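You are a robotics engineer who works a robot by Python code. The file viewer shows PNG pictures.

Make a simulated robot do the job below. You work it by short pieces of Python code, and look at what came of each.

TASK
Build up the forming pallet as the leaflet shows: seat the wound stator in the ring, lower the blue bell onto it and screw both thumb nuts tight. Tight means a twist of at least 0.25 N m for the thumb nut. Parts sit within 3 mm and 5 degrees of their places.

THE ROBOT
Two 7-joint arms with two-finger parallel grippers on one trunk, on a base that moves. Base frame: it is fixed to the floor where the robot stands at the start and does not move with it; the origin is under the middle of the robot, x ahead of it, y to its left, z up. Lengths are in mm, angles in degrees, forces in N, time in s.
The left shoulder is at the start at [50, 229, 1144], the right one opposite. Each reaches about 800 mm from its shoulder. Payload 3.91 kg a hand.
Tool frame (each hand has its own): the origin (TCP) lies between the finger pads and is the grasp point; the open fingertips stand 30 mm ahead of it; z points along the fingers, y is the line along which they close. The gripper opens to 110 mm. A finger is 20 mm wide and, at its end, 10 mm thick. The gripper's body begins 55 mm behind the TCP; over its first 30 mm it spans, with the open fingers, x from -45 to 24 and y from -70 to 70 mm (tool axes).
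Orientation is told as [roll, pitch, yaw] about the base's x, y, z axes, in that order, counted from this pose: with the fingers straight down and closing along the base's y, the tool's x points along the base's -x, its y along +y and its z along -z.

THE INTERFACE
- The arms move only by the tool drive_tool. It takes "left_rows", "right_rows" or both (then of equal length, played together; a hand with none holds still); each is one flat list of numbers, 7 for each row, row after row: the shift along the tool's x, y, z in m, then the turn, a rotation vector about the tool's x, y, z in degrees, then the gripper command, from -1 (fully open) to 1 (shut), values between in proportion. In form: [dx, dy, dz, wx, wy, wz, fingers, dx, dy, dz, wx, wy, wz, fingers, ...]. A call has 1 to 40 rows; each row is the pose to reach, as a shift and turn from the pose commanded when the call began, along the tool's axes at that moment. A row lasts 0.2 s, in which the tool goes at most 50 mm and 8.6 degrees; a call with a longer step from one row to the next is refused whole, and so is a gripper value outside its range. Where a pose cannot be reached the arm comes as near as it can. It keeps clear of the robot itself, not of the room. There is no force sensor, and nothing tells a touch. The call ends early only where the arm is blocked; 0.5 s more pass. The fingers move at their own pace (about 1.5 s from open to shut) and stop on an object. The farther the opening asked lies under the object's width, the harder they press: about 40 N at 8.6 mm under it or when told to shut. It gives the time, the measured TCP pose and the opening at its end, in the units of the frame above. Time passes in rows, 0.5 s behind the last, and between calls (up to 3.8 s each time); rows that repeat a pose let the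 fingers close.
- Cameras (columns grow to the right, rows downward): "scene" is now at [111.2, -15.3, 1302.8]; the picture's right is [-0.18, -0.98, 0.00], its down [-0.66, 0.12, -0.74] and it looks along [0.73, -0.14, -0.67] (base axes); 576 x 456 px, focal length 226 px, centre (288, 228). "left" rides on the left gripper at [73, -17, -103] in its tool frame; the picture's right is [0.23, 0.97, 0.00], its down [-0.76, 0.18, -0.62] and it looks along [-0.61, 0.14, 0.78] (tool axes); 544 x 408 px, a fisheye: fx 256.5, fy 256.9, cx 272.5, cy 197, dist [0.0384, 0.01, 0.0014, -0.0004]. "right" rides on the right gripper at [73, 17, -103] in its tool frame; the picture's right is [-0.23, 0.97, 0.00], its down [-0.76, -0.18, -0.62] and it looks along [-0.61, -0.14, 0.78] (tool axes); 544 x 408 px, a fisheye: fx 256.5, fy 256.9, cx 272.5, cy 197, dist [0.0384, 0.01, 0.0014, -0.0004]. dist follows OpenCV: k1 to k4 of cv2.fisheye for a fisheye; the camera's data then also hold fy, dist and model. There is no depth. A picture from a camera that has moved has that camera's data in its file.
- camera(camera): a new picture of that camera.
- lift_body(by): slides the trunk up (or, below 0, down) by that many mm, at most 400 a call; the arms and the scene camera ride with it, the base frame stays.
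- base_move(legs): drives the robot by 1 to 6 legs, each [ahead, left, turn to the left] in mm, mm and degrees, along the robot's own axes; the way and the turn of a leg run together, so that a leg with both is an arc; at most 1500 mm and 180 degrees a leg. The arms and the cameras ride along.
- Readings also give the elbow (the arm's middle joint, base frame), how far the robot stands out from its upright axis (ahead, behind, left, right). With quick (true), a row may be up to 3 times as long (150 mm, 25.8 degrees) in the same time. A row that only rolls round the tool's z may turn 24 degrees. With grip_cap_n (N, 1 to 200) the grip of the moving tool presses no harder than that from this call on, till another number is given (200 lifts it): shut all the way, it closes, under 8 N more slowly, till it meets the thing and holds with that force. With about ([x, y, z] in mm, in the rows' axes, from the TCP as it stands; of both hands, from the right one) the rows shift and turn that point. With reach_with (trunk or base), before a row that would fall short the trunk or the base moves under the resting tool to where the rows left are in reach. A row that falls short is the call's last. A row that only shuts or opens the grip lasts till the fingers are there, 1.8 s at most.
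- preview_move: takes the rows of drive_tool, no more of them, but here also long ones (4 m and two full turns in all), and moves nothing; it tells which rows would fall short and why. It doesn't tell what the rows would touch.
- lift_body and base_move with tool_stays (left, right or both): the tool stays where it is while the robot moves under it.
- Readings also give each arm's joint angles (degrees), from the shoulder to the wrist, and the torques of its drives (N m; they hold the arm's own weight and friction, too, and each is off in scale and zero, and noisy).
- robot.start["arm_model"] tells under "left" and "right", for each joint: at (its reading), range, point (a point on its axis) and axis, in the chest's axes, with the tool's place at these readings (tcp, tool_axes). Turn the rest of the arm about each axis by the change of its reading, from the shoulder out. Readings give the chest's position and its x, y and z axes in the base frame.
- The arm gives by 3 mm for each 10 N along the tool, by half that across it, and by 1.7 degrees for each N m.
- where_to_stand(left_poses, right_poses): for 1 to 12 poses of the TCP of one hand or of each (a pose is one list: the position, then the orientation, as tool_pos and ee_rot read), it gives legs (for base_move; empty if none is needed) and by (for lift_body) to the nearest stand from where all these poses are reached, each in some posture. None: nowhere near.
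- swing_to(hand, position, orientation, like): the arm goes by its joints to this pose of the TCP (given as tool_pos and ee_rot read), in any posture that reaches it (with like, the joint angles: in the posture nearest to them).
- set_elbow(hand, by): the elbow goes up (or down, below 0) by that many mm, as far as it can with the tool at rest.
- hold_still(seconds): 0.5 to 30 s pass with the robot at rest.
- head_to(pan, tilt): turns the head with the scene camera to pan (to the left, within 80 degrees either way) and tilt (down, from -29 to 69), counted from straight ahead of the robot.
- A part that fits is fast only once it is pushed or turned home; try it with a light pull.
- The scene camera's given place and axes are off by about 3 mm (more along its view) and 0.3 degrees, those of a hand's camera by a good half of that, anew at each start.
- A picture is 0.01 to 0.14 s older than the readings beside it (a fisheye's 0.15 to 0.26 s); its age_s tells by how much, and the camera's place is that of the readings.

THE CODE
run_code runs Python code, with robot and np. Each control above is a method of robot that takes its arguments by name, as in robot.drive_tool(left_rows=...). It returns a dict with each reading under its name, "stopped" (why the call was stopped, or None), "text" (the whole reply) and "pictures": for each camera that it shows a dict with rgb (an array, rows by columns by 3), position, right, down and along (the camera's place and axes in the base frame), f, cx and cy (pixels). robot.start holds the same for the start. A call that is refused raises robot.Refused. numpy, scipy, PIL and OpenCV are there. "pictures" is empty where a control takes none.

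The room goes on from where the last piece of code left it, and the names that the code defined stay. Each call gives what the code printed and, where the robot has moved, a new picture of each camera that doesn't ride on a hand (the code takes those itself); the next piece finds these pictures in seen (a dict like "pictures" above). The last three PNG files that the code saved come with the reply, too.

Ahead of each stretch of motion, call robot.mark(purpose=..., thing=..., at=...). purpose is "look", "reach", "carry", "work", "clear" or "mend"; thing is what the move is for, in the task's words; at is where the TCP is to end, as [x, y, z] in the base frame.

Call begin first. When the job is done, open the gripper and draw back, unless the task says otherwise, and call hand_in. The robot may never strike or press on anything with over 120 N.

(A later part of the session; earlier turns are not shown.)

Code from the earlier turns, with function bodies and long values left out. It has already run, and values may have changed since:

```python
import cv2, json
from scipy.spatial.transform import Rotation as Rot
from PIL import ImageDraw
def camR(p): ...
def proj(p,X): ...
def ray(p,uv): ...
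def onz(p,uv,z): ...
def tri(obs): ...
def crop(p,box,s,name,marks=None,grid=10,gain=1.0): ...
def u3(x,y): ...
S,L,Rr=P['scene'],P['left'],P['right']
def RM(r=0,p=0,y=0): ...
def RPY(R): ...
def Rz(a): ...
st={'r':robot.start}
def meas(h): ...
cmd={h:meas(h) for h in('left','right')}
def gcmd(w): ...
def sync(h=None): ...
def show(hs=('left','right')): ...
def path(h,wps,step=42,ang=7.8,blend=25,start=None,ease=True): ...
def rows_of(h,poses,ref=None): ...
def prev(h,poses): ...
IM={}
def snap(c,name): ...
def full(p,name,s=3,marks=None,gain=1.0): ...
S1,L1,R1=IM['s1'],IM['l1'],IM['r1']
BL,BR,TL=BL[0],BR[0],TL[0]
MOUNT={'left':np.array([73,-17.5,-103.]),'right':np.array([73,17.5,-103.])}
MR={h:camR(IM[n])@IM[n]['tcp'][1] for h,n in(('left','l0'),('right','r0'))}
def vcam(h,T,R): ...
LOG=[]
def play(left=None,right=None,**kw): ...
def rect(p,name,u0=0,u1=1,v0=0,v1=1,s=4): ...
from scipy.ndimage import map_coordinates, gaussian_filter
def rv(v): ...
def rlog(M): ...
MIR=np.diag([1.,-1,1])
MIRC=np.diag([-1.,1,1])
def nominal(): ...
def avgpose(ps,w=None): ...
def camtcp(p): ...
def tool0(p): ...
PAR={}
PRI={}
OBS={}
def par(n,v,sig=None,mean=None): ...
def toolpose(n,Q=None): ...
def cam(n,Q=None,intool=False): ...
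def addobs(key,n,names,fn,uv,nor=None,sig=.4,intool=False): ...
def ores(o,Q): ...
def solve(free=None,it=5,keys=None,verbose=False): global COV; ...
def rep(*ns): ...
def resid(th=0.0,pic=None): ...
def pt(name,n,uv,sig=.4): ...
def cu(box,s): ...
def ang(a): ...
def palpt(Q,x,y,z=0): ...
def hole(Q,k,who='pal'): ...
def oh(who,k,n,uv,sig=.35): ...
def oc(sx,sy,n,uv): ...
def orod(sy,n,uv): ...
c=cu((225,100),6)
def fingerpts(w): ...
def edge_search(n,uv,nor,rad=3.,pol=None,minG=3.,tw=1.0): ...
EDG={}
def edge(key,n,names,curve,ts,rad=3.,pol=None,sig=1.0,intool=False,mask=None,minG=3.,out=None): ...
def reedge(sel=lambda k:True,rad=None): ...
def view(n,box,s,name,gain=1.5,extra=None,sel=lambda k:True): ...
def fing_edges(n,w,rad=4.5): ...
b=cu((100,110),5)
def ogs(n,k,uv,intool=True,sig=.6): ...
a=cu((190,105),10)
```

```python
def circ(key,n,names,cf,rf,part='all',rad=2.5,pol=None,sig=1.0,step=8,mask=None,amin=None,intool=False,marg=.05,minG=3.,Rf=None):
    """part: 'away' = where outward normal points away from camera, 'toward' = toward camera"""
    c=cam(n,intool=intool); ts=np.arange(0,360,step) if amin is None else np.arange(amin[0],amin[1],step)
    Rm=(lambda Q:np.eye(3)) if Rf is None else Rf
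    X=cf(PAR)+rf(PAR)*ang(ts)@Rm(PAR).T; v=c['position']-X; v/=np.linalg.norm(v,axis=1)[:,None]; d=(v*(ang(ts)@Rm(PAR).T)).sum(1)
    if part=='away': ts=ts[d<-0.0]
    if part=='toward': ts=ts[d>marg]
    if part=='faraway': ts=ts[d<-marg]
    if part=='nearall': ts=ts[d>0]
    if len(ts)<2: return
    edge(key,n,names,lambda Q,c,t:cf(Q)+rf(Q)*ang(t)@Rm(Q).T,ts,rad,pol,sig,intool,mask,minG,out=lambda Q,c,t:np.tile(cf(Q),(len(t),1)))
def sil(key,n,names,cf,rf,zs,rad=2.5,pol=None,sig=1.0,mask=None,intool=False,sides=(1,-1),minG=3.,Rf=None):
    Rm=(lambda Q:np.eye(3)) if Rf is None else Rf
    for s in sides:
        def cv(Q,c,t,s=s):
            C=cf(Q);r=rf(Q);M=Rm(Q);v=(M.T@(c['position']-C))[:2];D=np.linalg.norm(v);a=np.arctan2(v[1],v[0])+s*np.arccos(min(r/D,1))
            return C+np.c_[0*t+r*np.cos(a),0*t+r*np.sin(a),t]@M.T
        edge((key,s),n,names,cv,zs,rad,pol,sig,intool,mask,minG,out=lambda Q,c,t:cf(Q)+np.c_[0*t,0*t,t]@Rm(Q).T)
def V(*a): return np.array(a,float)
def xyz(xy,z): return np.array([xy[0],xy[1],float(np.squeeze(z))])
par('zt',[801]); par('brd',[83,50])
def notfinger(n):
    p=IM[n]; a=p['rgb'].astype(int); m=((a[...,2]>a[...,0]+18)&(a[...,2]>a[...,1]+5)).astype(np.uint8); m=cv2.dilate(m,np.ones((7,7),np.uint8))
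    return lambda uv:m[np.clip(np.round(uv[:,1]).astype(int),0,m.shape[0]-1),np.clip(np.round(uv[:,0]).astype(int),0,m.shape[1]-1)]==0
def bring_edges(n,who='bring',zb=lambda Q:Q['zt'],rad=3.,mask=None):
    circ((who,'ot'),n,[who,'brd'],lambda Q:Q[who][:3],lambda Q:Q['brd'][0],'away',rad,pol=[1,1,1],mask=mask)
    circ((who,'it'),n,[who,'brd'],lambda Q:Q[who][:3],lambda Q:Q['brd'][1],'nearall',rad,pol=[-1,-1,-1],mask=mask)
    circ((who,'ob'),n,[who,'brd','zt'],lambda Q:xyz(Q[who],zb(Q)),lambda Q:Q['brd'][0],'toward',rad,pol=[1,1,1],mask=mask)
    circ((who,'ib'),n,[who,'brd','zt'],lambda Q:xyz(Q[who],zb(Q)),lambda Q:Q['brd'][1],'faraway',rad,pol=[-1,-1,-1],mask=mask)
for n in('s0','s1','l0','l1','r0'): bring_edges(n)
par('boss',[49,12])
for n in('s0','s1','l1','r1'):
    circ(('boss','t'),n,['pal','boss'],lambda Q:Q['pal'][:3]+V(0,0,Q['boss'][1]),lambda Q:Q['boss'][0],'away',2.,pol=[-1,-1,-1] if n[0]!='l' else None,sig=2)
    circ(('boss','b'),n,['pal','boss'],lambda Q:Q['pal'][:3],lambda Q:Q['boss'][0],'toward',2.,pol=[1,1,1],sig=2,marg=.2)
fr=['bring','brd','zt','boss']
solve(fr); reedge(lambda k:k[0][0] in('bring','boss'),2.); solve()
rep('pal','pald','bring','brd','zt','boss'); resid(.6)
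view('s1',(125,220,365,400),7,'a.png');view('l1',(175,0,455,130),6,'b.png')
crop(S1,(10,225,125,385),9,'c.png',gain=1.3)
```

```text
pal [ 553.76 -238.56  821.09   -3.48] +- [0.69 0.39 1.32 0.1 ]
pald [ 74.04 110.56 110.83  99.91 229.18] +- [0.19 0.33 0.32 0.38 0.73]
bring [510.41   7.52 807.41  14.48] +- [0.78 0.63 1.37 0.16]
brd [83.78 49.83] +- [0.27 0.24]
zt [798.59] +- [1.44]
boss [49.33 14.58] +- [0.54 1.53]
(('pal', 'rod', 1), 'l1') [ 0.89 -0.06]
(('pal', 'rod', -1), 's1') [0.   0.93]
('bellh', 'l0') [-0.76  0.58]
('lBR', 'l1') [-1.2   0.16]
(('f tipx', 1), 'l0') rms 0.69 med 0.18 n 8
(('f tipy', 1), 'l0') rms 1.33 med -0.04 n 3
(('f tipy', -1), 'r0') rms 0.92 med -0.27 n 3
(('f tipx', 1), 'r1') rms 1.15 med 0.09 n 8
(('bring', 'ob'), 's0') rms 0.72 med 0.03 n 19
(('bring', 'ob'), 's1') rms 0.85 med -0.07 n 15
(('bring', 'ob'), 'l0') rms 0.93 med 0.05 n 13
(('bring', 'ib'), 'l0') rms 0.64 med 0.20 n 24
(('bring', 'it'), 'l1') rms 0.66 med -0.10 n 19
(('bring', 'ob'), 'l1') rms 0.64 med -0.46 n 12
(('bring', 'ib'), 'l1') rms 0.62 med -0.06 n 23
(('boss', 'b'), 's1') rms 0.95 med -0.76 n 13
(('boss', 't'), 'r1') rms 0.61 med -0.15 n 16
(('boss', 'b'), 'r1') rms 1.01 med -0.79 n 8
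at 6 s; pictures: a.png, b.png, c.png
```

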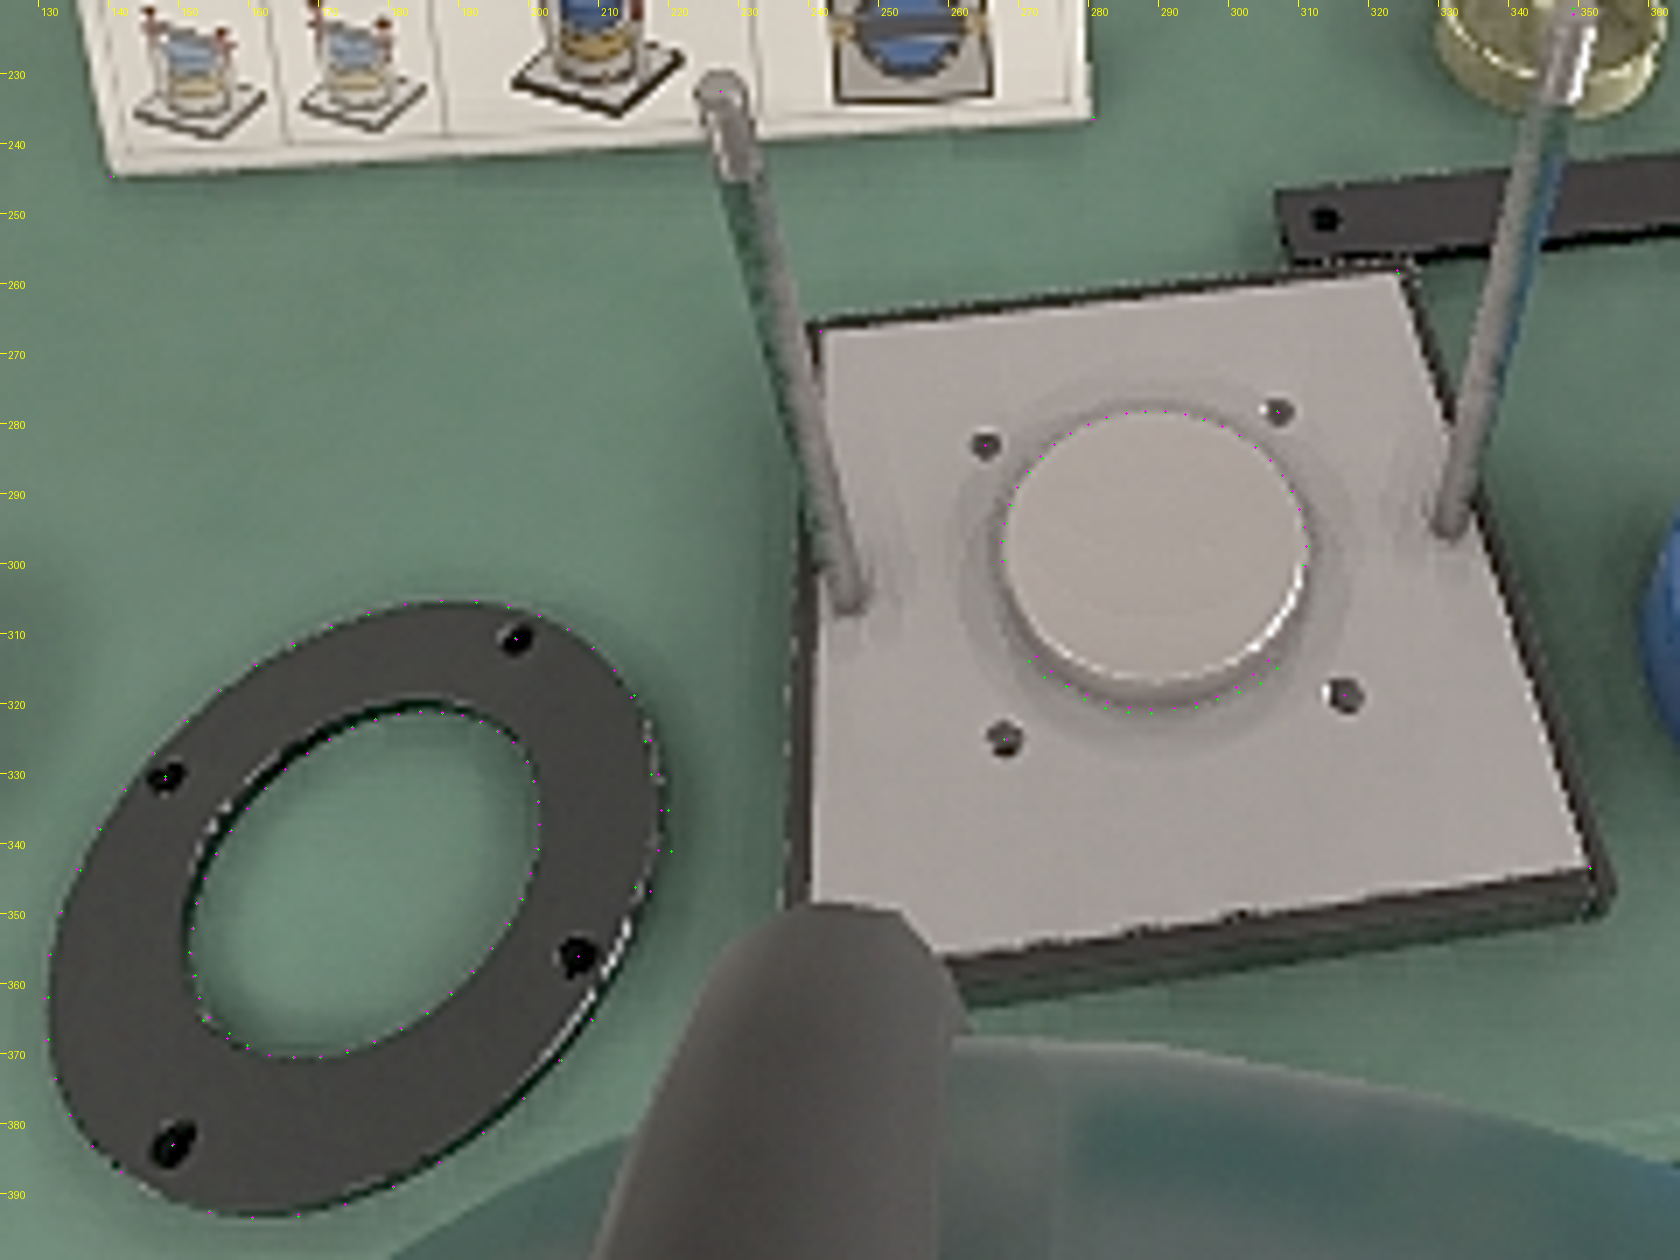

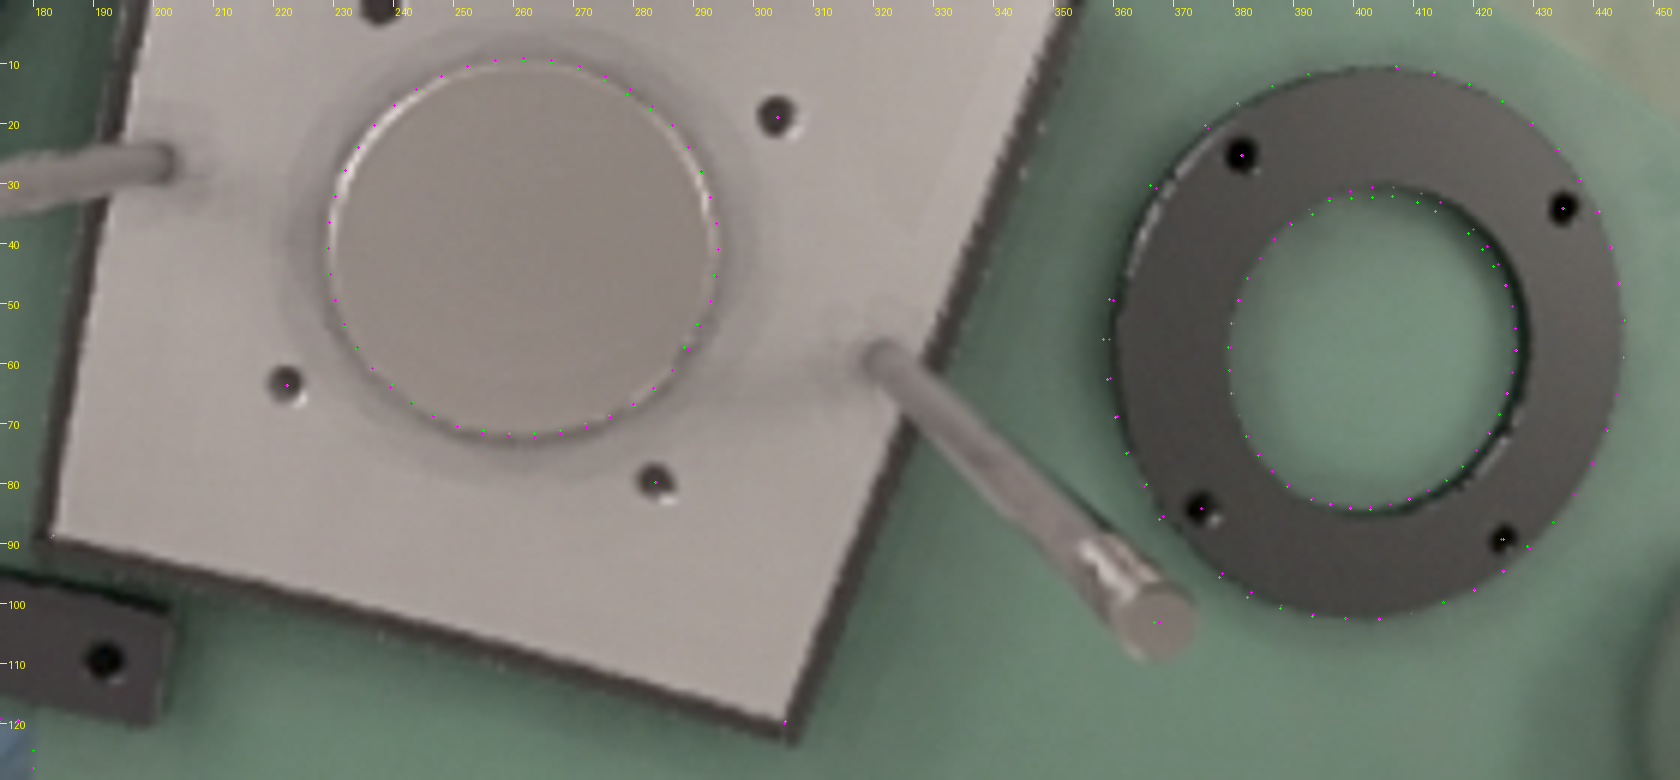

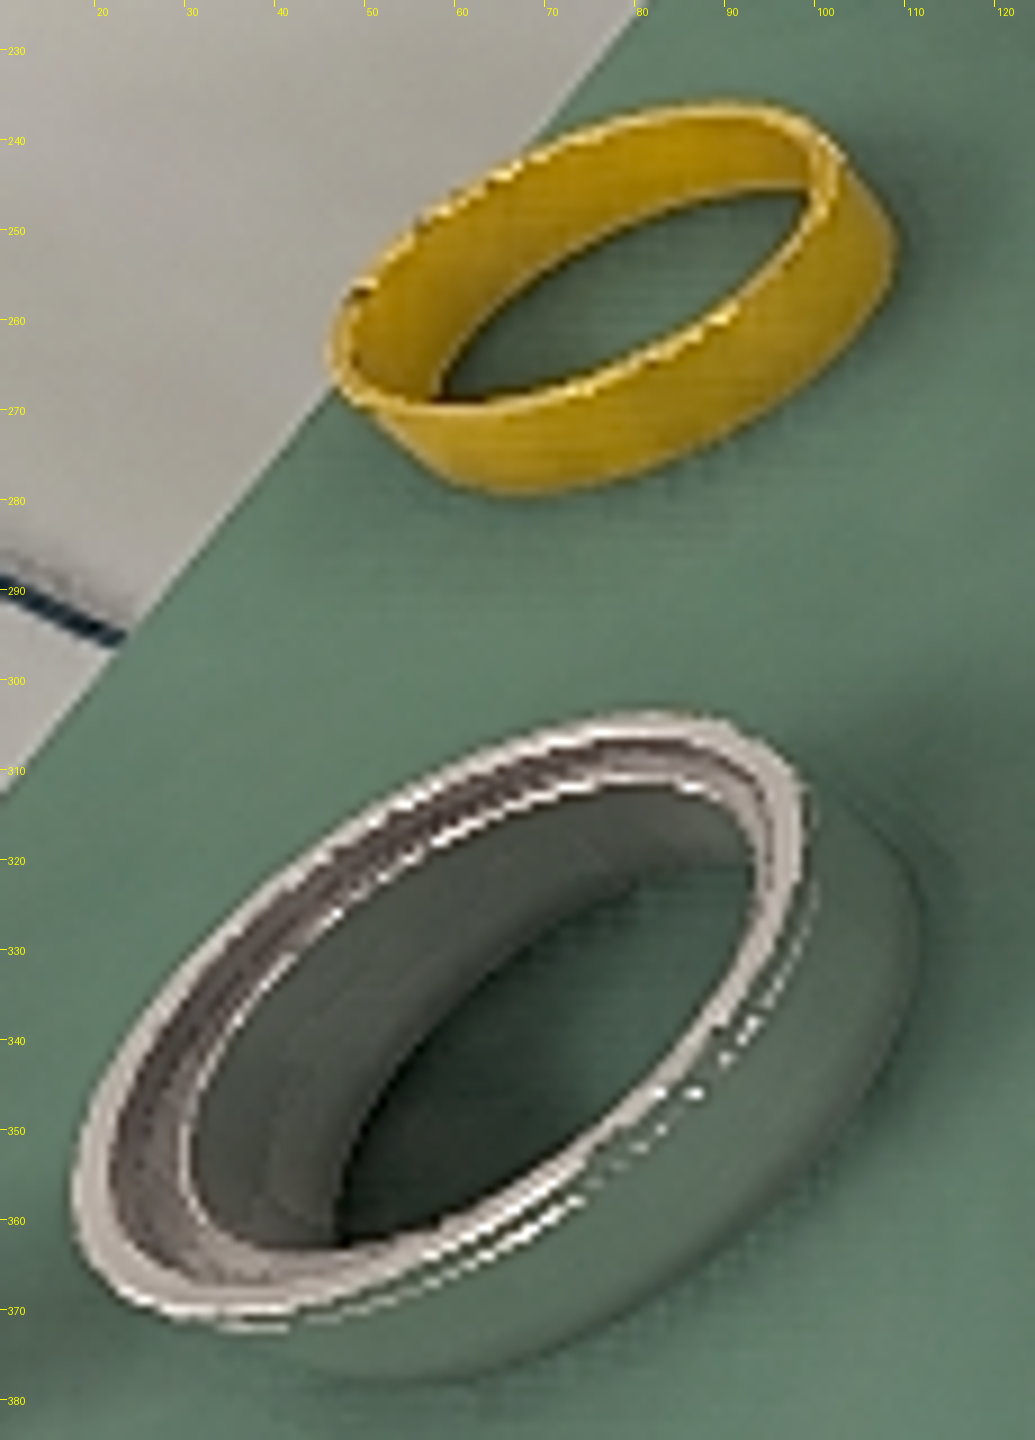

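```python
AM=robot.start['arm_model']
print(robot.start['arm_model']['left']['tool_axes'])
def fk(h,q):
    m=AM[h]; R=np.eye(3); t=np.zeros(3); pts=[];axs=[]
    for i in range(7):
        a=np.array(m['axis'][i]); a=a/np.linalg.norm(a); p=np.array(m['point'][i])
        pts.append(R@p+t); axs.append(R@a)
        Ri=rv(a*(q[i]-m['at'][i])); t=R@(p-Ri@p)+t; R=R@Ri
    U,_,Vt=np.linalg.svd(np.array(m['tool_axes']).T)
    return R@np.array(m['tcp'])+t,R@U@Vt,np.array(pts),np.array(axs)
def chest(dz=0):
    r=st['r']; return np.array(r['chest position'])+V(0,0,dz),Rz(r['robot x, y, heading'][2])
def ik(h,q,T,R,ch,elb=None,it=30):
    q=np.array(q,float); Tc=ch[1].T@(T-ch[0]); Rc=ch[1].T@R; lim=np.array(AM[h]['range'])
    for _ in range(it):
        p,Rt,pts,axs=fk(h,q); e=np.r_[Tc-p,np.radians(rlog(Rc@Rt.T))*200]
        J=np.vstack([np.cross(axs,p-pts).T,axs.T*200])
        if elb is not None:
            Je=np.r_[np.cross(axs[:3],pts[3]-pts[:3])[:,2],0,0,0,0]; J=np.vstack([J,Je*.1]); e=np.r_[e,.1*(elb-ch[0][2]-pts[3][2])]
        if np.abs(e).max()<.02: break
        d=np.degrees(J.T@np.linalg.solve(J@J.T+np.eye(len(e))*25,e)); d*=min(1,15/np.abs(d).max()); q=np.clip(q+d,lim[:,0],lim[:,1])
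    p,Rt,pts,axs=fk(h,q); return q,np.linalg.norm(Tc-p)+np.linalg.norm(rlog(Rc@Rt.T)),pts@ch[1].T+ch[0]
def rods(): return [palpt(PAR,0,s*100,0) for s in(1,-1)]
def obst():
    pts=[];rs=[]
    for b in rods():
        for z in np.arange(0,231,5): pts.append(b+V(0,0,z)); rs.append(5)
    for (x,y,z0,z1,r) in EXTRA.values():
        for z in np.arange(z0,z1+1,5): pts.append(V(x,y,z)); rs.append(r)
    return np.array(pts),np.array(rs)
EXTRA={}
def dbox(X,lo,hi): return np.linalg.norm(np.maximum(np.maximum(np.array(lo)-X,X-np.array(hi)),0),axis=1)
def dseg(X,a,b):
    t=np.clip((X-a)@(b-a)/((b-a)@(b-a)),0,1); return np.linalg.norm(X-a-t[:,None]*(b-a),axis=1)
def clear(h,T,R,w,pts=None):
    X,rs=obst(); Xt=(X-T)@R; c=MOUNT[h]
    d={'body':dbox(Xt,[-45,-74,-125],[26,74,-50])-rs,'wrist':dseg(Xt,V(0,0,-120),V(0,0,-200))-48-rs,'cam':dseg(Xt,c*V(1,1,1)+V(8,0,-12),V(35,c[1]*.5,-150))-30-rs,
       'fing':np.minimum(dbox(Xt,[-12,w/2,-55],[12,w/2+18,30]),dbox(Xt,[-12,-w/2-18,-55],[12,-w/2,30]))-rs}
    if pts is not None: d['fore']=dseg(X,pts[3],pts[5])-45-rs; d['upper']=dseg(X,pts[1],pts[3])-55-rs
    return {k:round(float(v.min())) for k,v in d.items()}
def sim(h,poses,ch=None,q=None,verbose=True):
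    ch=ch or chest(); q=st['r'][h+'_joint angles'] if q is None else q; worst={}; em=0; lim=np.array(AM[h]['range']); lm=np.ones(7)*999
    for T,R,w in poses:
        q,e,pts=ik(h,q,T,R,ch); em=max(em,e); lm=np.minimum(lm,np.minimum(q-lim[:,0],lim[:,1]-q))
        for k,v in clear(h,T,R,w,pts).items(): worst[k]=min(worst.get(k,999),v)
    if verbose: print(h,len(poses),'rows; err %.1f'%em,'q',np.round(q),'limit margins',np.round(lm),'elbow',np.round(pts[3]),worst)
    return q
for r,c in LOG:
    p,R,pts,_=fk('left',r['left_joint angles']); M=np.array(r['chest axes']).T
    print(M@p+r['chest position'],r['left_tool_pos'],RPY(M@R),r['left_ee_rot'],M@pts[3]+r['chest position'],r['left_elbow'])
bc=PAR['bring'][:3]; pc=PAR['pal'][:3]
Tg=xyz(bc+67*ang(14.5)[0],834); Tp=xyz(pc+67*ang(-3.5)[0],865)
for dz in(0,70,130):
    print('dz',dz); ch=chest(dz)
    q=sim('left',[(cmd['left'][0],cmd['left'][1],110)],ch)
    pl=path('left',[(Tg+V(0,0,90),RM(0,0,104.5)),(Tg,None)]); q=sim('left',pl,ch,q)
    pl=path('left',[(Tg+V(0,0,260),None),(Tp+V(0,0,240),RM(0,0,86.5)),(Tp,None,34)],start=pl[-1][:2]); q=sim('left',pl,ch,q)
    pl=path('right',[(V(445,-660,920),RM(0,0,-90)),(V(445,-660,860),None,30)]); q=sim('right',pl,ch)
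    for k in range(4):
        hp=hole(PAR,k); T,R=xyz(hp,862),RM(0,0,-90)
        q2=sim('right',path('right',[(V(445,-660,1100),None),(xyz(hp,1100),R),(T,None)],start=pl[-1][:2]),ch,q,verbose=False); sim('right',[(T,R,20)],ch,q2)
```

```text
[[-1.0, -0.0017, -0.0016], [-0.0017, 1.0, -0.001], [0.0016, -0.001, -1.0]]
[ 866.31  -42.63 1065.9 ] [866.9, -42.4, 1066.1] [  0.16 -54.11  -6.26] [0.2, -54.1, -6.3] [ 498.2   174.76 1238.19] [498.7, 174.3, 1238.8]
[834.71 -48.6  986.91] [835.0, -47.1, 988.0] [ -0.23 -38.    -5.97] [-0.2, -38.1, -6.0] [ 509.03  165.46 1214.69] [510.2, 167.0, 1214.7]
dz 0
left 1 rows; err 0.0 q [ 106.   24. -118.   77. -103.   48. -122.] limit margins [64. 47. 29. 67. 61. 67. 50.] elbow [ 509.  166. 1216.] {'body': 168, 'wrist': 154, 'cam': 129, 'fing': 220, 'fore': 157, 'upper': 276}
left 18 rows; err 0.0 q [  98.   45. -123.  113.  -96.   63.   -7.] limit margins [60. 47. 24. 28. 59. 41. 56.] elbow [ 459.  264. 1164.] {'body': 111, 'wrist': 91, 'cam': 44, 'fing': 133, 'fore': 101, 'upper': 279}
left 19 rows; err 0.0 q [  97.   -3. -116.   76.  -76.   67.  -18.] limit margins [ 45.  20.  25.  27.  71.  25. 149.] elbow [ 533.   21. 1170.] {'body': 50, 'wrist': 67, 'cam': 51, 'fing': 19, 'fore': 5, 'upper': 141}
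right 14 rows; err 0.0 q [ 32. 106. -62. 116. -90.  59. -76.] limit margins [98. 35. 85. 21. 74.  5. 28.] elbow [ 191. -701. 1205.] {'body': 181, 'wrist': 236, 'cam': 211, 'fing': 170, 'fore': 273, 'upper': 283}
right 1 rows; err 183.2 q [-66. 147.  58. 101. -80.  58. -10.] limit margins [  0.   0.  89.  43.  84.  57. 162.] elbow [ 471. -555. 1243.] {'body': 20, 'wrist': 18, 'cam': 25, 'fing': 39, 'fore': 73, 'upper': 218}
right 1 rows; err 159.3 q [-66. 147.  60. 120. -91.  58.  12.] limit margins [  0.   0.  87.  24.  73.  57. 160.] elbow [ 471. -555. 1243.] {'body': 13, 'wrist': 18, 'cam': 9, 'fing': 37, 'fore': 39, 'upper': 219}
right 1 rows; err 42.9 q [-66. 147.  49. 127. -94.  54.   3.] limit margins [  0.   0.  98.  17.  70.  61. 169.] elbow [ 471. -557. 1240.] {'body': 1, 'wrist': 18, 'cam': 46, 'fing': 39, 'fore': 3, 'upper': 218}
right 1 rows; err 71.0 q [-66. 147.  49. 106. -80.  55. -20.] limit margins [  0.   0.  98.  38.  84.  60. 152.] elbow [ 471. -557. 1240.] {'body': -5, 'wrist': 18, 'cam': 61, 'fing': 37, 'fore': 28, 'upper': 218}
dz 70
left 1 rows; err 0.0 q [ 100.   22. -121.   76. -111.   43. -115.] limit margins [70. 45. 26. 68. 53. 72. 57.] elbow [ 518.  158. 1253.] {'body': 168, 'wrist': 154, 'cam': 129, 'fing': 220, 'fore': 158, 'upper': 292}
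left 18 rows; err 0.0 q [  85.   43. -120.  106. -105.   59.   -7.] limit margins [69. 46. 26. 31. 51. 45. 62.] elbow [ 465.  256. 1182.] {'body': 111, 'wrist': 91, 'cam': 44, 'fing': 133, 'fore': 101, 'upper': 294}
left 19 rows; err 0.0 q [  85.   -4. -115.   70.  -86.   66.  -18.] limit margins [ 56.  19.  28.  27.  61.  29. 153.] elbow [ 532.   17. 1178.] {'body': 50, 'wrist': 67, 'cam': 51, 'fing': 19, 'fore': 7, 'upper': 143}
right 14 rows; err 0.0 q [ 25.  98. -64. 111. -97.  51. -73.] limit margins [91. 40. 83. 19. 67. 24. 25.] elbow [ 217. -708. 1240.] {'body': 181, 'wrist': 236, 'cam': 211, 'fing': 170, 'fore': 273, 'upper': 308}
right 1 rows; err 236.0 q [-66. 147.  51. 100. -86.  49.  -6.] limit margins [  0.   0.  96.  44.  78.  66. 166.] elbow [ 471. -556. 1311.] {'body': 20, 'wrist': 18, 'cam': 25, 'fing': 39, 'fore': 108, 'upper': 262}
right 1 rows; err 216.0 q [ -66.  147.   52.  118. -101.   51.   18.] limit margins [  0.   0.  95.  26.  63.  64. 154.] elbow [ 471. -556. 1311.] {'body': 13, 'wrist': 18, 'cam': 9, 'fing': 37, 'fore': 66, 'upper': 262}
right 1 rows; err 113.2 q [ -66.  147.   41.  123. -105.   46.   10.] limit margins [  0.   0. 106.  21.  59.  69. 162.] elbow [ 471. -558. 1308.] {'body': 1, 'wrist': 18, 'cam': 46, 'fing': 39, 'fore': 17, 'upper': 261}
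right 1 rows; err 136.4 q [-66. 147.  42. 103. -85.  45. -17.] limit margins [  0.   0. 105.  41.  79.  70. 155.] elbow [ 471. -558. 1308.] {'body': -5, 'wrist': 18, 'cam': 61, 'fing': 37, 'fore': 67, 'upper': 261}
dz 130
left 1 rows; err 0.0 q [  94.   20. -124.   71. -116.   38. -110.] limit margins [76. 43. 23. 69. 48. 77. 62.] elbow [ 525.  145. 1280.] {'body': 168, 'wrist': 154, 'cam': 129, 'fing': 220, 'fore': 158, 'upper': 303}
left 18 rows; err 0.0 q [  74.   40. -117.   98. -110.   56.   -8.] limit margins [76. 43. 24. 36. 45. 48. 66.] elbow [ 465.  244. 1197.] {'body': 111, 'wrist': 91, 'cam': 44, 'fing': 133, 'fore': 101, 'upper': 306}
left 19 rows; err 0.0 q [  75.   -6. -113.   62.  -94.   64.  -21.] limit margins [ 67.  17.  30.  27.  55.  32. 151.] elbow [ 520.    8. 1186.] {'body': 50, 'wrist': 67, 'cam': 51, 'fing': 19, 'fore': 8, 'upper': 144}
right 14 rows; err 0.0 q [  21.   90.  -66.  103. -103.   47.  -72.] limit margins [87. 45. 81. 18. 61. 34. 26.] elbow [ 234. -708. 1258.] {'body': 181, 'wrist': 236, 'cam': 211, 'fing': 170, 'fore': 273, 'upper': 338}
right 1 rows; err 0.0 q [  51.   13.  -78.   80. -127.   86.  -26.] limit margins [117.  36.  69.  64.  37.  29. 146.] elbow [ 464. -451. 1085.] {'body': 20, 'wrist': 18, 'cam': 25, 'fing': 39, 'fore': -24, 'upper': 84}
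right 1 rows; err 0.0 q [  49.   18.  -87.  101. -130.   88.   -8.] limit margins [115.  41.  60.  43.  34.  27. 164.] elbow [ 450. -478. 1077.] {'body': 13, 'wrist': 18, 'cam': 9, 'fing': 37, 'fore': 21, 'upper': 112}
right 1 rows; err 0.0 q [  41.   36.  -78.  113. -133.   88.  -18.] limit margins [107.  59.  69.  31.  31.  27. 154.] elbow [ 394. -568. 1078.] {'body': 1, 'wrist': 18, 'cam': 46, 'fing': 39, 'fore': 14, 'upper': 217}
right 1 rows; err 0.0 q [  46.   29.  -70.   92. -128.   87.  -33.] limit margins [112.  52.  77.  52.  36.  28. 139.] elbow [ 426. -535. 1082.] {'body': -5, 'wrist': 18, 'cam': 61, 'fing': 37, 'fore': -30, 'upper': 173}
at 6 s; pictures: none, as the robot has not moved
```

```python
s0=(IM['l1']['tcp'][0],IM['l1']['tcp'][1])
pl=path('left',[((700,-120,1135),RM(0,-24,-3)),LOG[0][1]['left']],blend=60,start=s0)
q=sim('left',pl,q=robot.start['left_joint angles']); print(LOG[0][0]['left_joint angles'],LOG[0][0]['left_elbow'])
pl=path('left',[LOG[1][1]['left']],start=LOG[0][1]['left']); sim('left',pl,q=LOG[0][0]['left_joint angles']); print(LOG[1][0]['left_joint angles'],LOG[1][0]['left_elbow'])
Tg=xyz(bc+67*ang(194.5)[0],834); Tp=xyz(pc+67*ang(176.5)[0],865)
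for dz in(0,70,130):
    print('dz',dz); ch=chest(dz)
    q=sim('left',[(cmd['left'][0],cmd['left'][1],110)],ch)
    pl=path('left',[((700,30,980),RM(0,-15,20)),(Tg+V(0,0,90),RM(0,0,104.5)),(Tg,None)]); q=sim('left',pl,ch,q)
    pl=path('left',[(Tg+V(0,0,270),None),(Tp+V(0,0,240),RM(0,0,86.5)),(Tp,None,34)],start=pl[-1][:2]); q=sim('left',pl,ch,q)
crop(R1,(130,20,320,215),8,'a.png',gain=1.3)
crop(S1,(390,215,540,340),10,'b.png',gain=1.3)
```

```text
left 10 rows; err 0.0 q [ 112.   25. -118.   79. -117.   43. -112.] limit margins [45. 30. 29. 55. 47. 25. 55.] elbow [ 498.  174. 1240.] {'body': 138, 'wrist': 158, 'cam': 99, 'fing': 68, 'fore': 177, 'upper': 278}
[111.2, 25.4, -117.7, 79.0, -118.0, 42.9, -111.5] [498.7, 174.3, 1238.8]
left 4 rows; err 0.0 q [ 107.   24. -118.   77. -103.   48. -121.] limit margins [59. 47. 29. 65. 49. 67. 51.] elbow [ 509.  165. 1218.] {'body': 168, 'wrist': 154, 'cam': 129, 'fing': 220, 'fore': 157, 'upper': 277}
[106.1, 23.6, -117.6, 77.2, -103.2, 48.2, -121.7] [510.2, 167.0, 1214.7]
dz 0
left 1 rows; err 0.0 q [ 106.   24. -118.   77. -103.   48. -122.] limit margins [64. 47. 29. 67. 61. 67. 50.] elbow [ 509.  166. 1216.] {'body': 168, 'wrist': 154, 'cam': 129, 'fing': 220, 'fore': 157, 'upper': 276}
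left 19 rows; err 0.0 q [ 101.   41. -132.  137. -111.   61.   24.] limit margins [53. 48. 15.  2. 53. 42. 53.] elbow [ 471.  248. 1177.] {'body': 91, 'wrist': 85, 'cam': 27, 'fing': 110, 'fore': 107, 'upper': 283}
left 19 rows; err 0.0 q [ 110.   -7. -123.  105.  -77.   52.    9.] limit margins [ 32.  16.  16.   1.  57.  30. 149.] elbow [ 518.    4. 1235.] {'body': 50, 'wrist': 67, 'cam': 18, 'fing': 25, 'fore': 39, 'upper': 177}
dz 70
left 1 rows; err 0.0 q [ 100.   22. -121.   76. -111.   43. -115.] limit margins [70. 45. 26. 68. 53. 72. 57.] elbow [ 518.  158. 1253.] {'body': 168, 'wrist': 154, 'cam': 129, 'fing': 220, 'fore': 158, 'upper': 292}
left 19 rows; err 0.0 q [  85.   40. -130.  129. -123.   61.   24.] limit margins [63. 47. 17.  7. 41. 47. 59.] elbow [ 472.  246. 1180.] {'body': 91, 'wrist': 85, 'cam': 27, 'fing': 110, 'fore': 107, 'upper': 299}
left 19 rows; err 0.0 q [  94.   -6. -123.  100.  -92.   56.   12.] limit margins [ 47.  17.  18.   1.  43.  34. 148.] elbow [ 533.   10. 1223.] {'body': 50, 'wrist': 67, 'cam': 18, 'fing': 25, 'fore': 33, 'upper': 169}
dz 130
left 1 rows; err 0.0 q [  94.   20. -124.   71. -116.   38. -110.] limit margins [76. 43. 23. 69. 48. 77. 62.] elbow [ 525.  145. 1280.] {'body': 168, 'wrist': 154, 'cam': 129, 'fing': 220, 'fore': 158, 'upper': 303}
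left 19 rows; err 0.0 q [  73.   39. -127.  120. -130.   59.   22.] limit margins [70. 44. 20. 13. 34. 49. 64.] elbow [ 465.  241. 1190.] {'body': 91, 'wrist': 85, 'cam': 27, 'fing': 110, 'fore': 107, 'upper': 312}
left 19 rows; err 0.0 q [  81.   -4. -123.   93. -103.   59.   10.] limit margins [ 60.  19.  20.   1.  35.  36. 150.] elbow [ 528.   18. 1213.] {'body': 50, 'wrist': 67, 'cam': 18, 'fing': 25, 'fore': 32, 'upper': 167}
at 6 s; pictures: a.png, b.png
```

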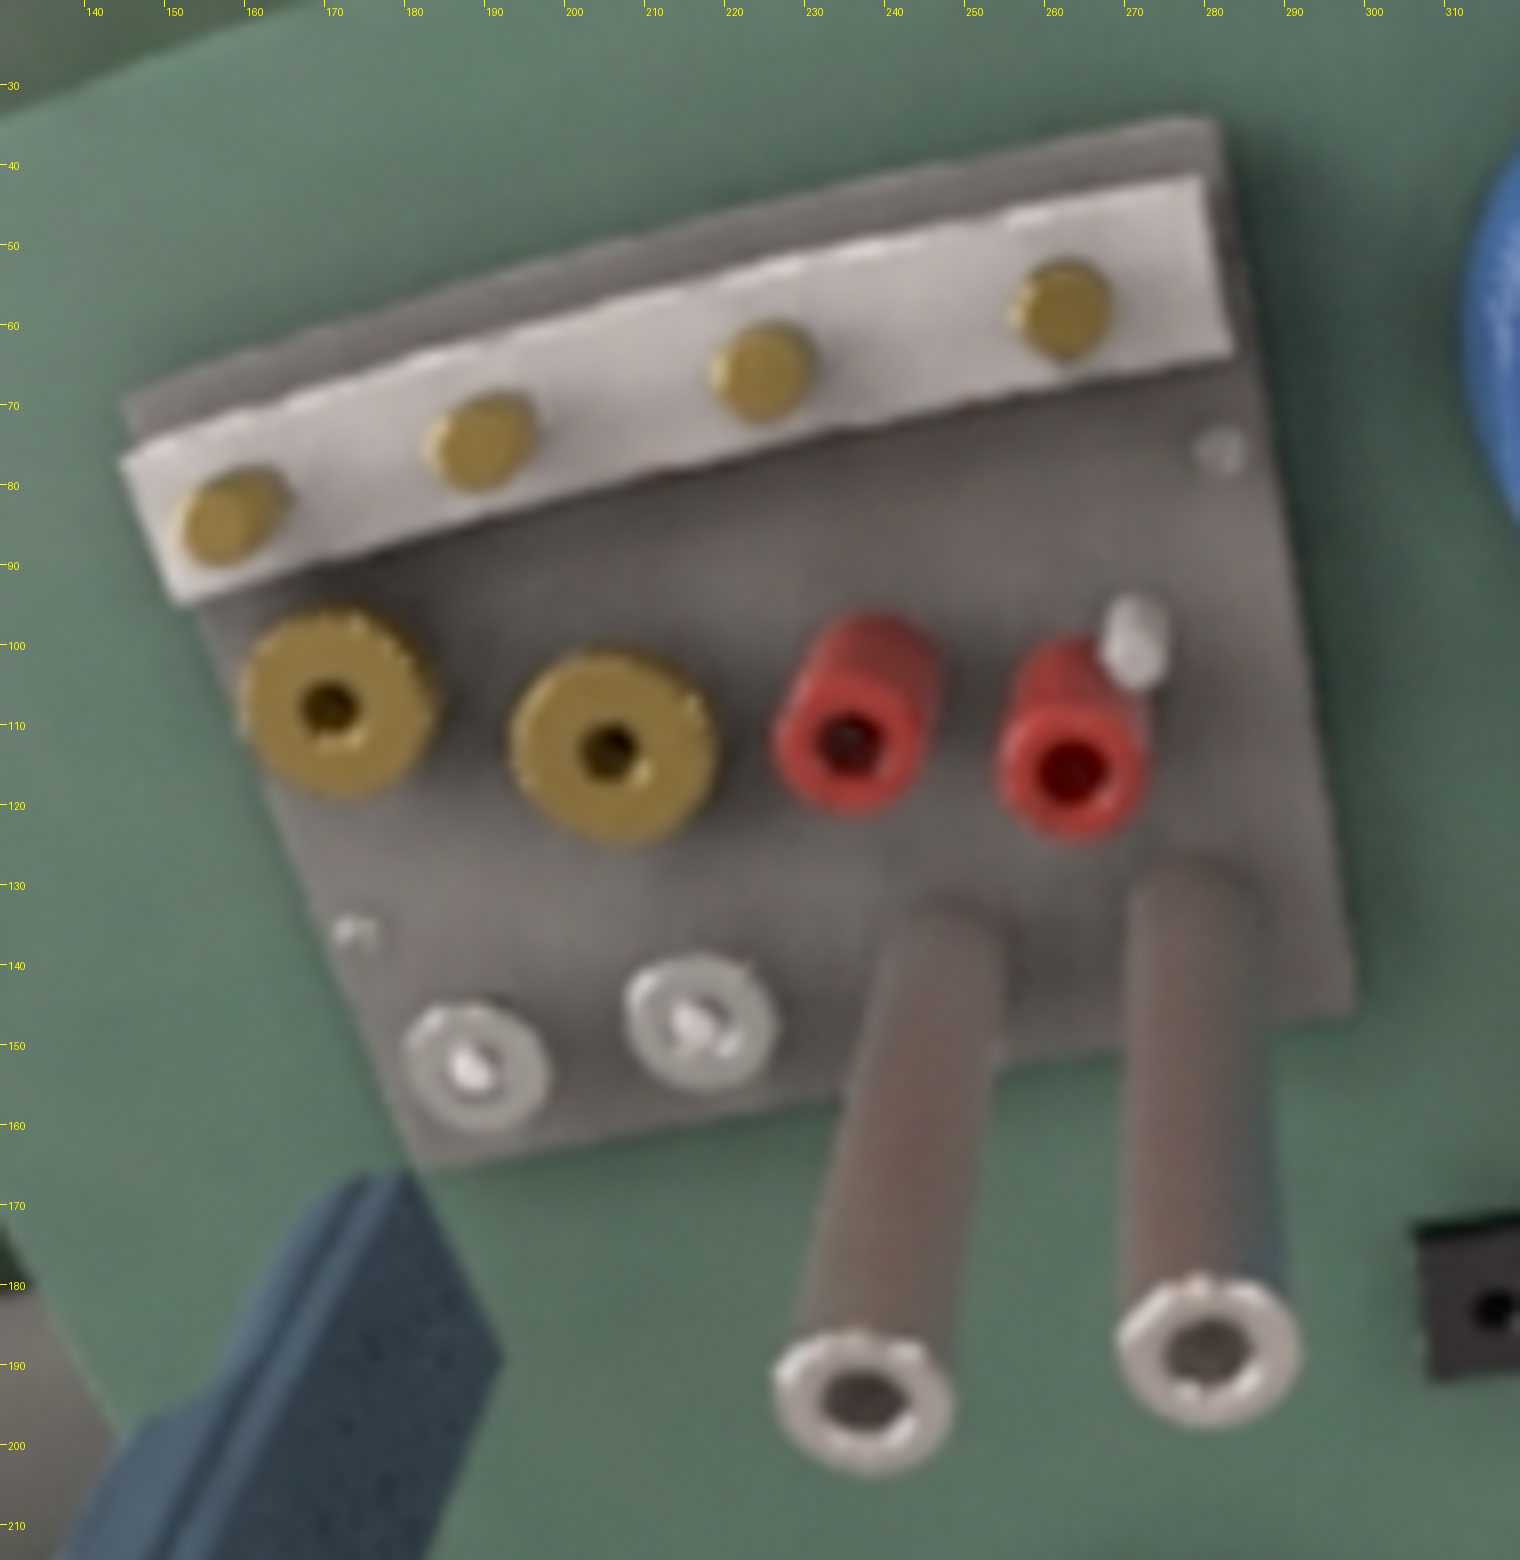

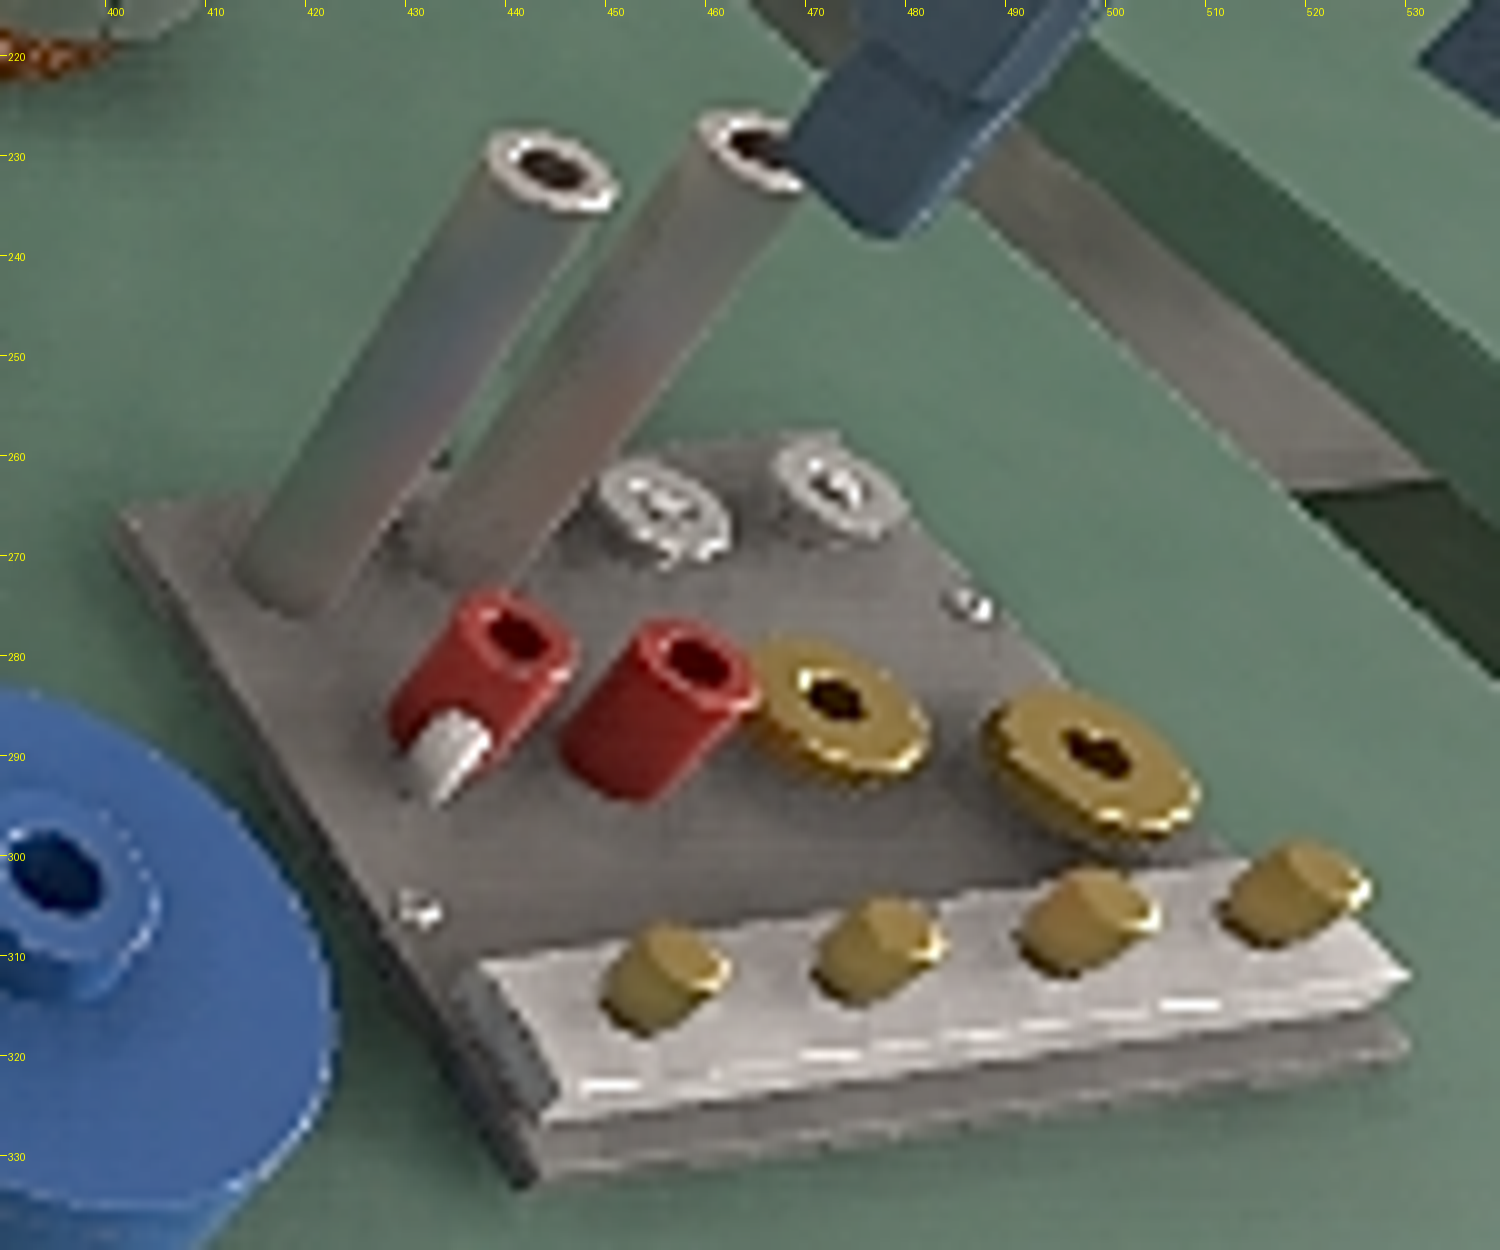

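```python
robot.mark(purpose='reach',thing='black ring',at=list(Tg))
r=robot.lift_body(by=115,tool_stays='left'); st['r']=r; show(); sync()
snap('scene','s2'); snap('right','r2'); snap('left','lf3')
pl=path('left',[((690,30,985),RM(0,-16,22)),(Tg+V(0,0,75),RM(0,0,104.5),56)],blend=80); sim('left',pl); prev('left',pl)
full(IM['r2'],'a.png')
```

```text
t 8.2 stopped None base [176.8, -169.3, -0.5] chest z 1258.5
  left [834.9 -47.3 987.6] [-0.2, -38.1, -6.0] w 109.9 | meas-cmd [ 0.47  0.54 -0.75] [-0.17 -0.08 -0.12]
    q [94.9, 20.0, -123.1, 72.2, -115.0, 38.8, -111.6] tq [15.85, -0.25, 6.51, -2.45, -0.29, -0.13, 0.06] elb [525.2, 147.7, 1272.3]
  right [ 477.3 -574.1 1200.4] [0.0, 0.1, -0.3] w 110.0 | meas-cmd [ -1.2  -0.4 115.6] [0. 0. 0.]
    q [47.4, 90.0, -20.3, 120.6, -75.4, 113.1, -146.3] tq [5.1, 6.84, 4.74, -0.14, -0.03, 0.14, -0.05] elb [238.0, -709.2, 1266.8]
left 17 rows; err 0.0 q [  85.   44. -124.  133. -120.   67.   21.] limit margins [68. 45. 23. 11. 44. 48. 63.] elbow [ 459.  262. 1228.] {'body': 89, 'wrist': 84, 'cam': 28, 'fing': 110, 'fore': 103, 'upper': 309}
every row is in reach
at 8 s; pictures: scene, a.png
```

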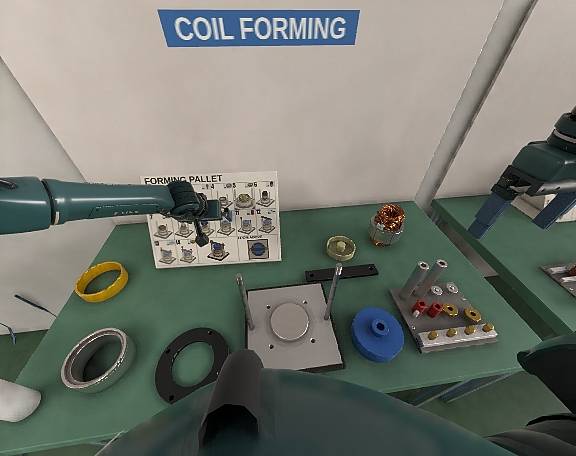

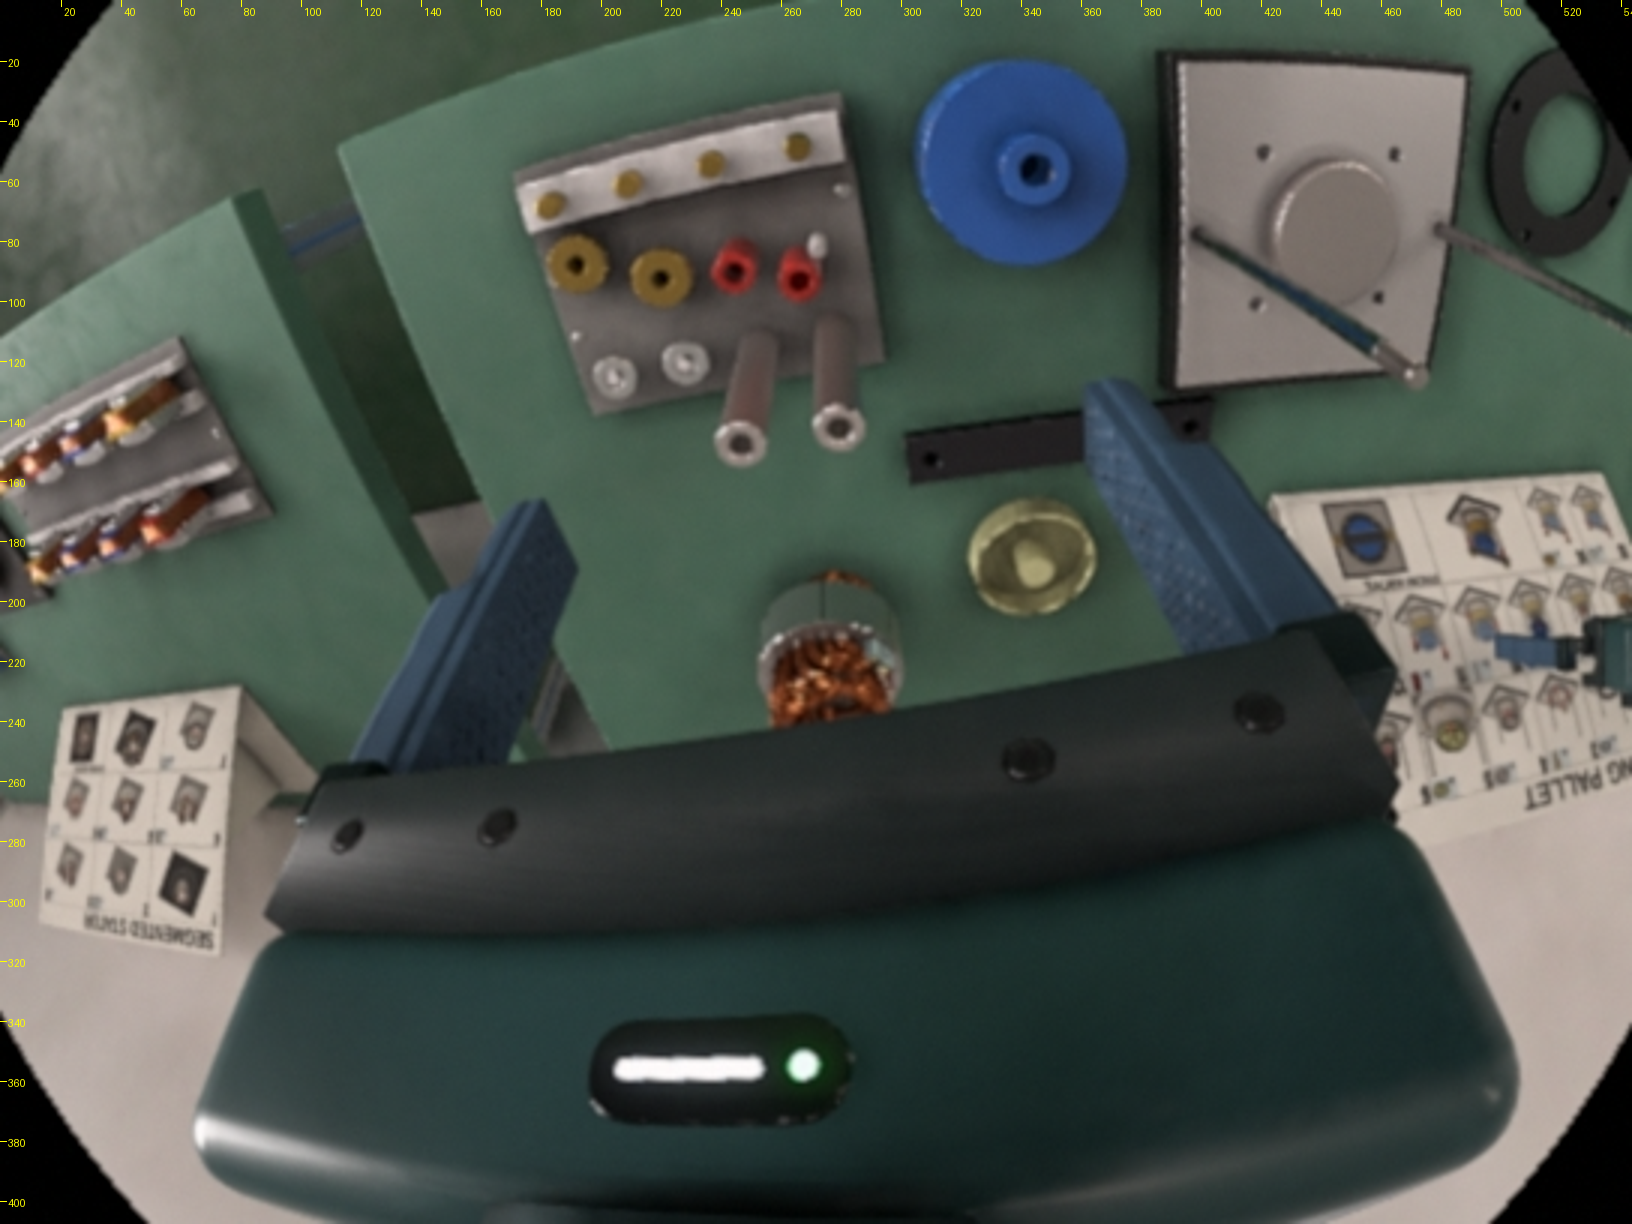

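```python
robot.mark(purpose='reach',thing='black ring',at=list(Tg))
pl=path('left',[((660,60,975),RM(0,-14,30)),(Tg+V(0,0,60),RM(0,0,104.5),56)],blend=90); sim('left',pl)
play(left=pl)
p=snap('left','l3'); snap('scene','s3')
view('l3',(0,0,544,300),3,'a.png',extra=np.vstack([bc+84*ang(np.arange(0,360,5)),bc+50*ang(np.arange(0,360,5))]+[hole(PAR,k,'bring') for k in range(4)]+[hole(PAR,k) for k in range(4)]))
```

```text
left 17 rows; err 0.0 q [  82.   44. -123.  131. -122.   66.   21.] limit margins [68. 45. 22. 13. 42. 49. 64.] elbow [ 458.  261. 1215.] {'body': 102, 'wrist': 98, 'cam': 42, 'fing': 122, 'fore': 110, 'upper': 310}
t 12.3 stopped None base [176.8, -169.3, -0.5] chest z 1258.1
  left [444.8 -11.5 892. ] [-0.1, 0.2, 104.4] w 55.8 | meas-cmd [-0.74 -2.25 -2.  ] [-0.17 -0.15 -0.1 ]
    q [81.2, 43.7, -122.5, 131.1, -122.5, 66.6, 21.1] tq [9.36, 0.34, 4.99, 1.93, -0.05, 0.08, -0.02] elb [458.6, 261.1, 1213.2]
at 12 s; pictures: scene, a.png
```

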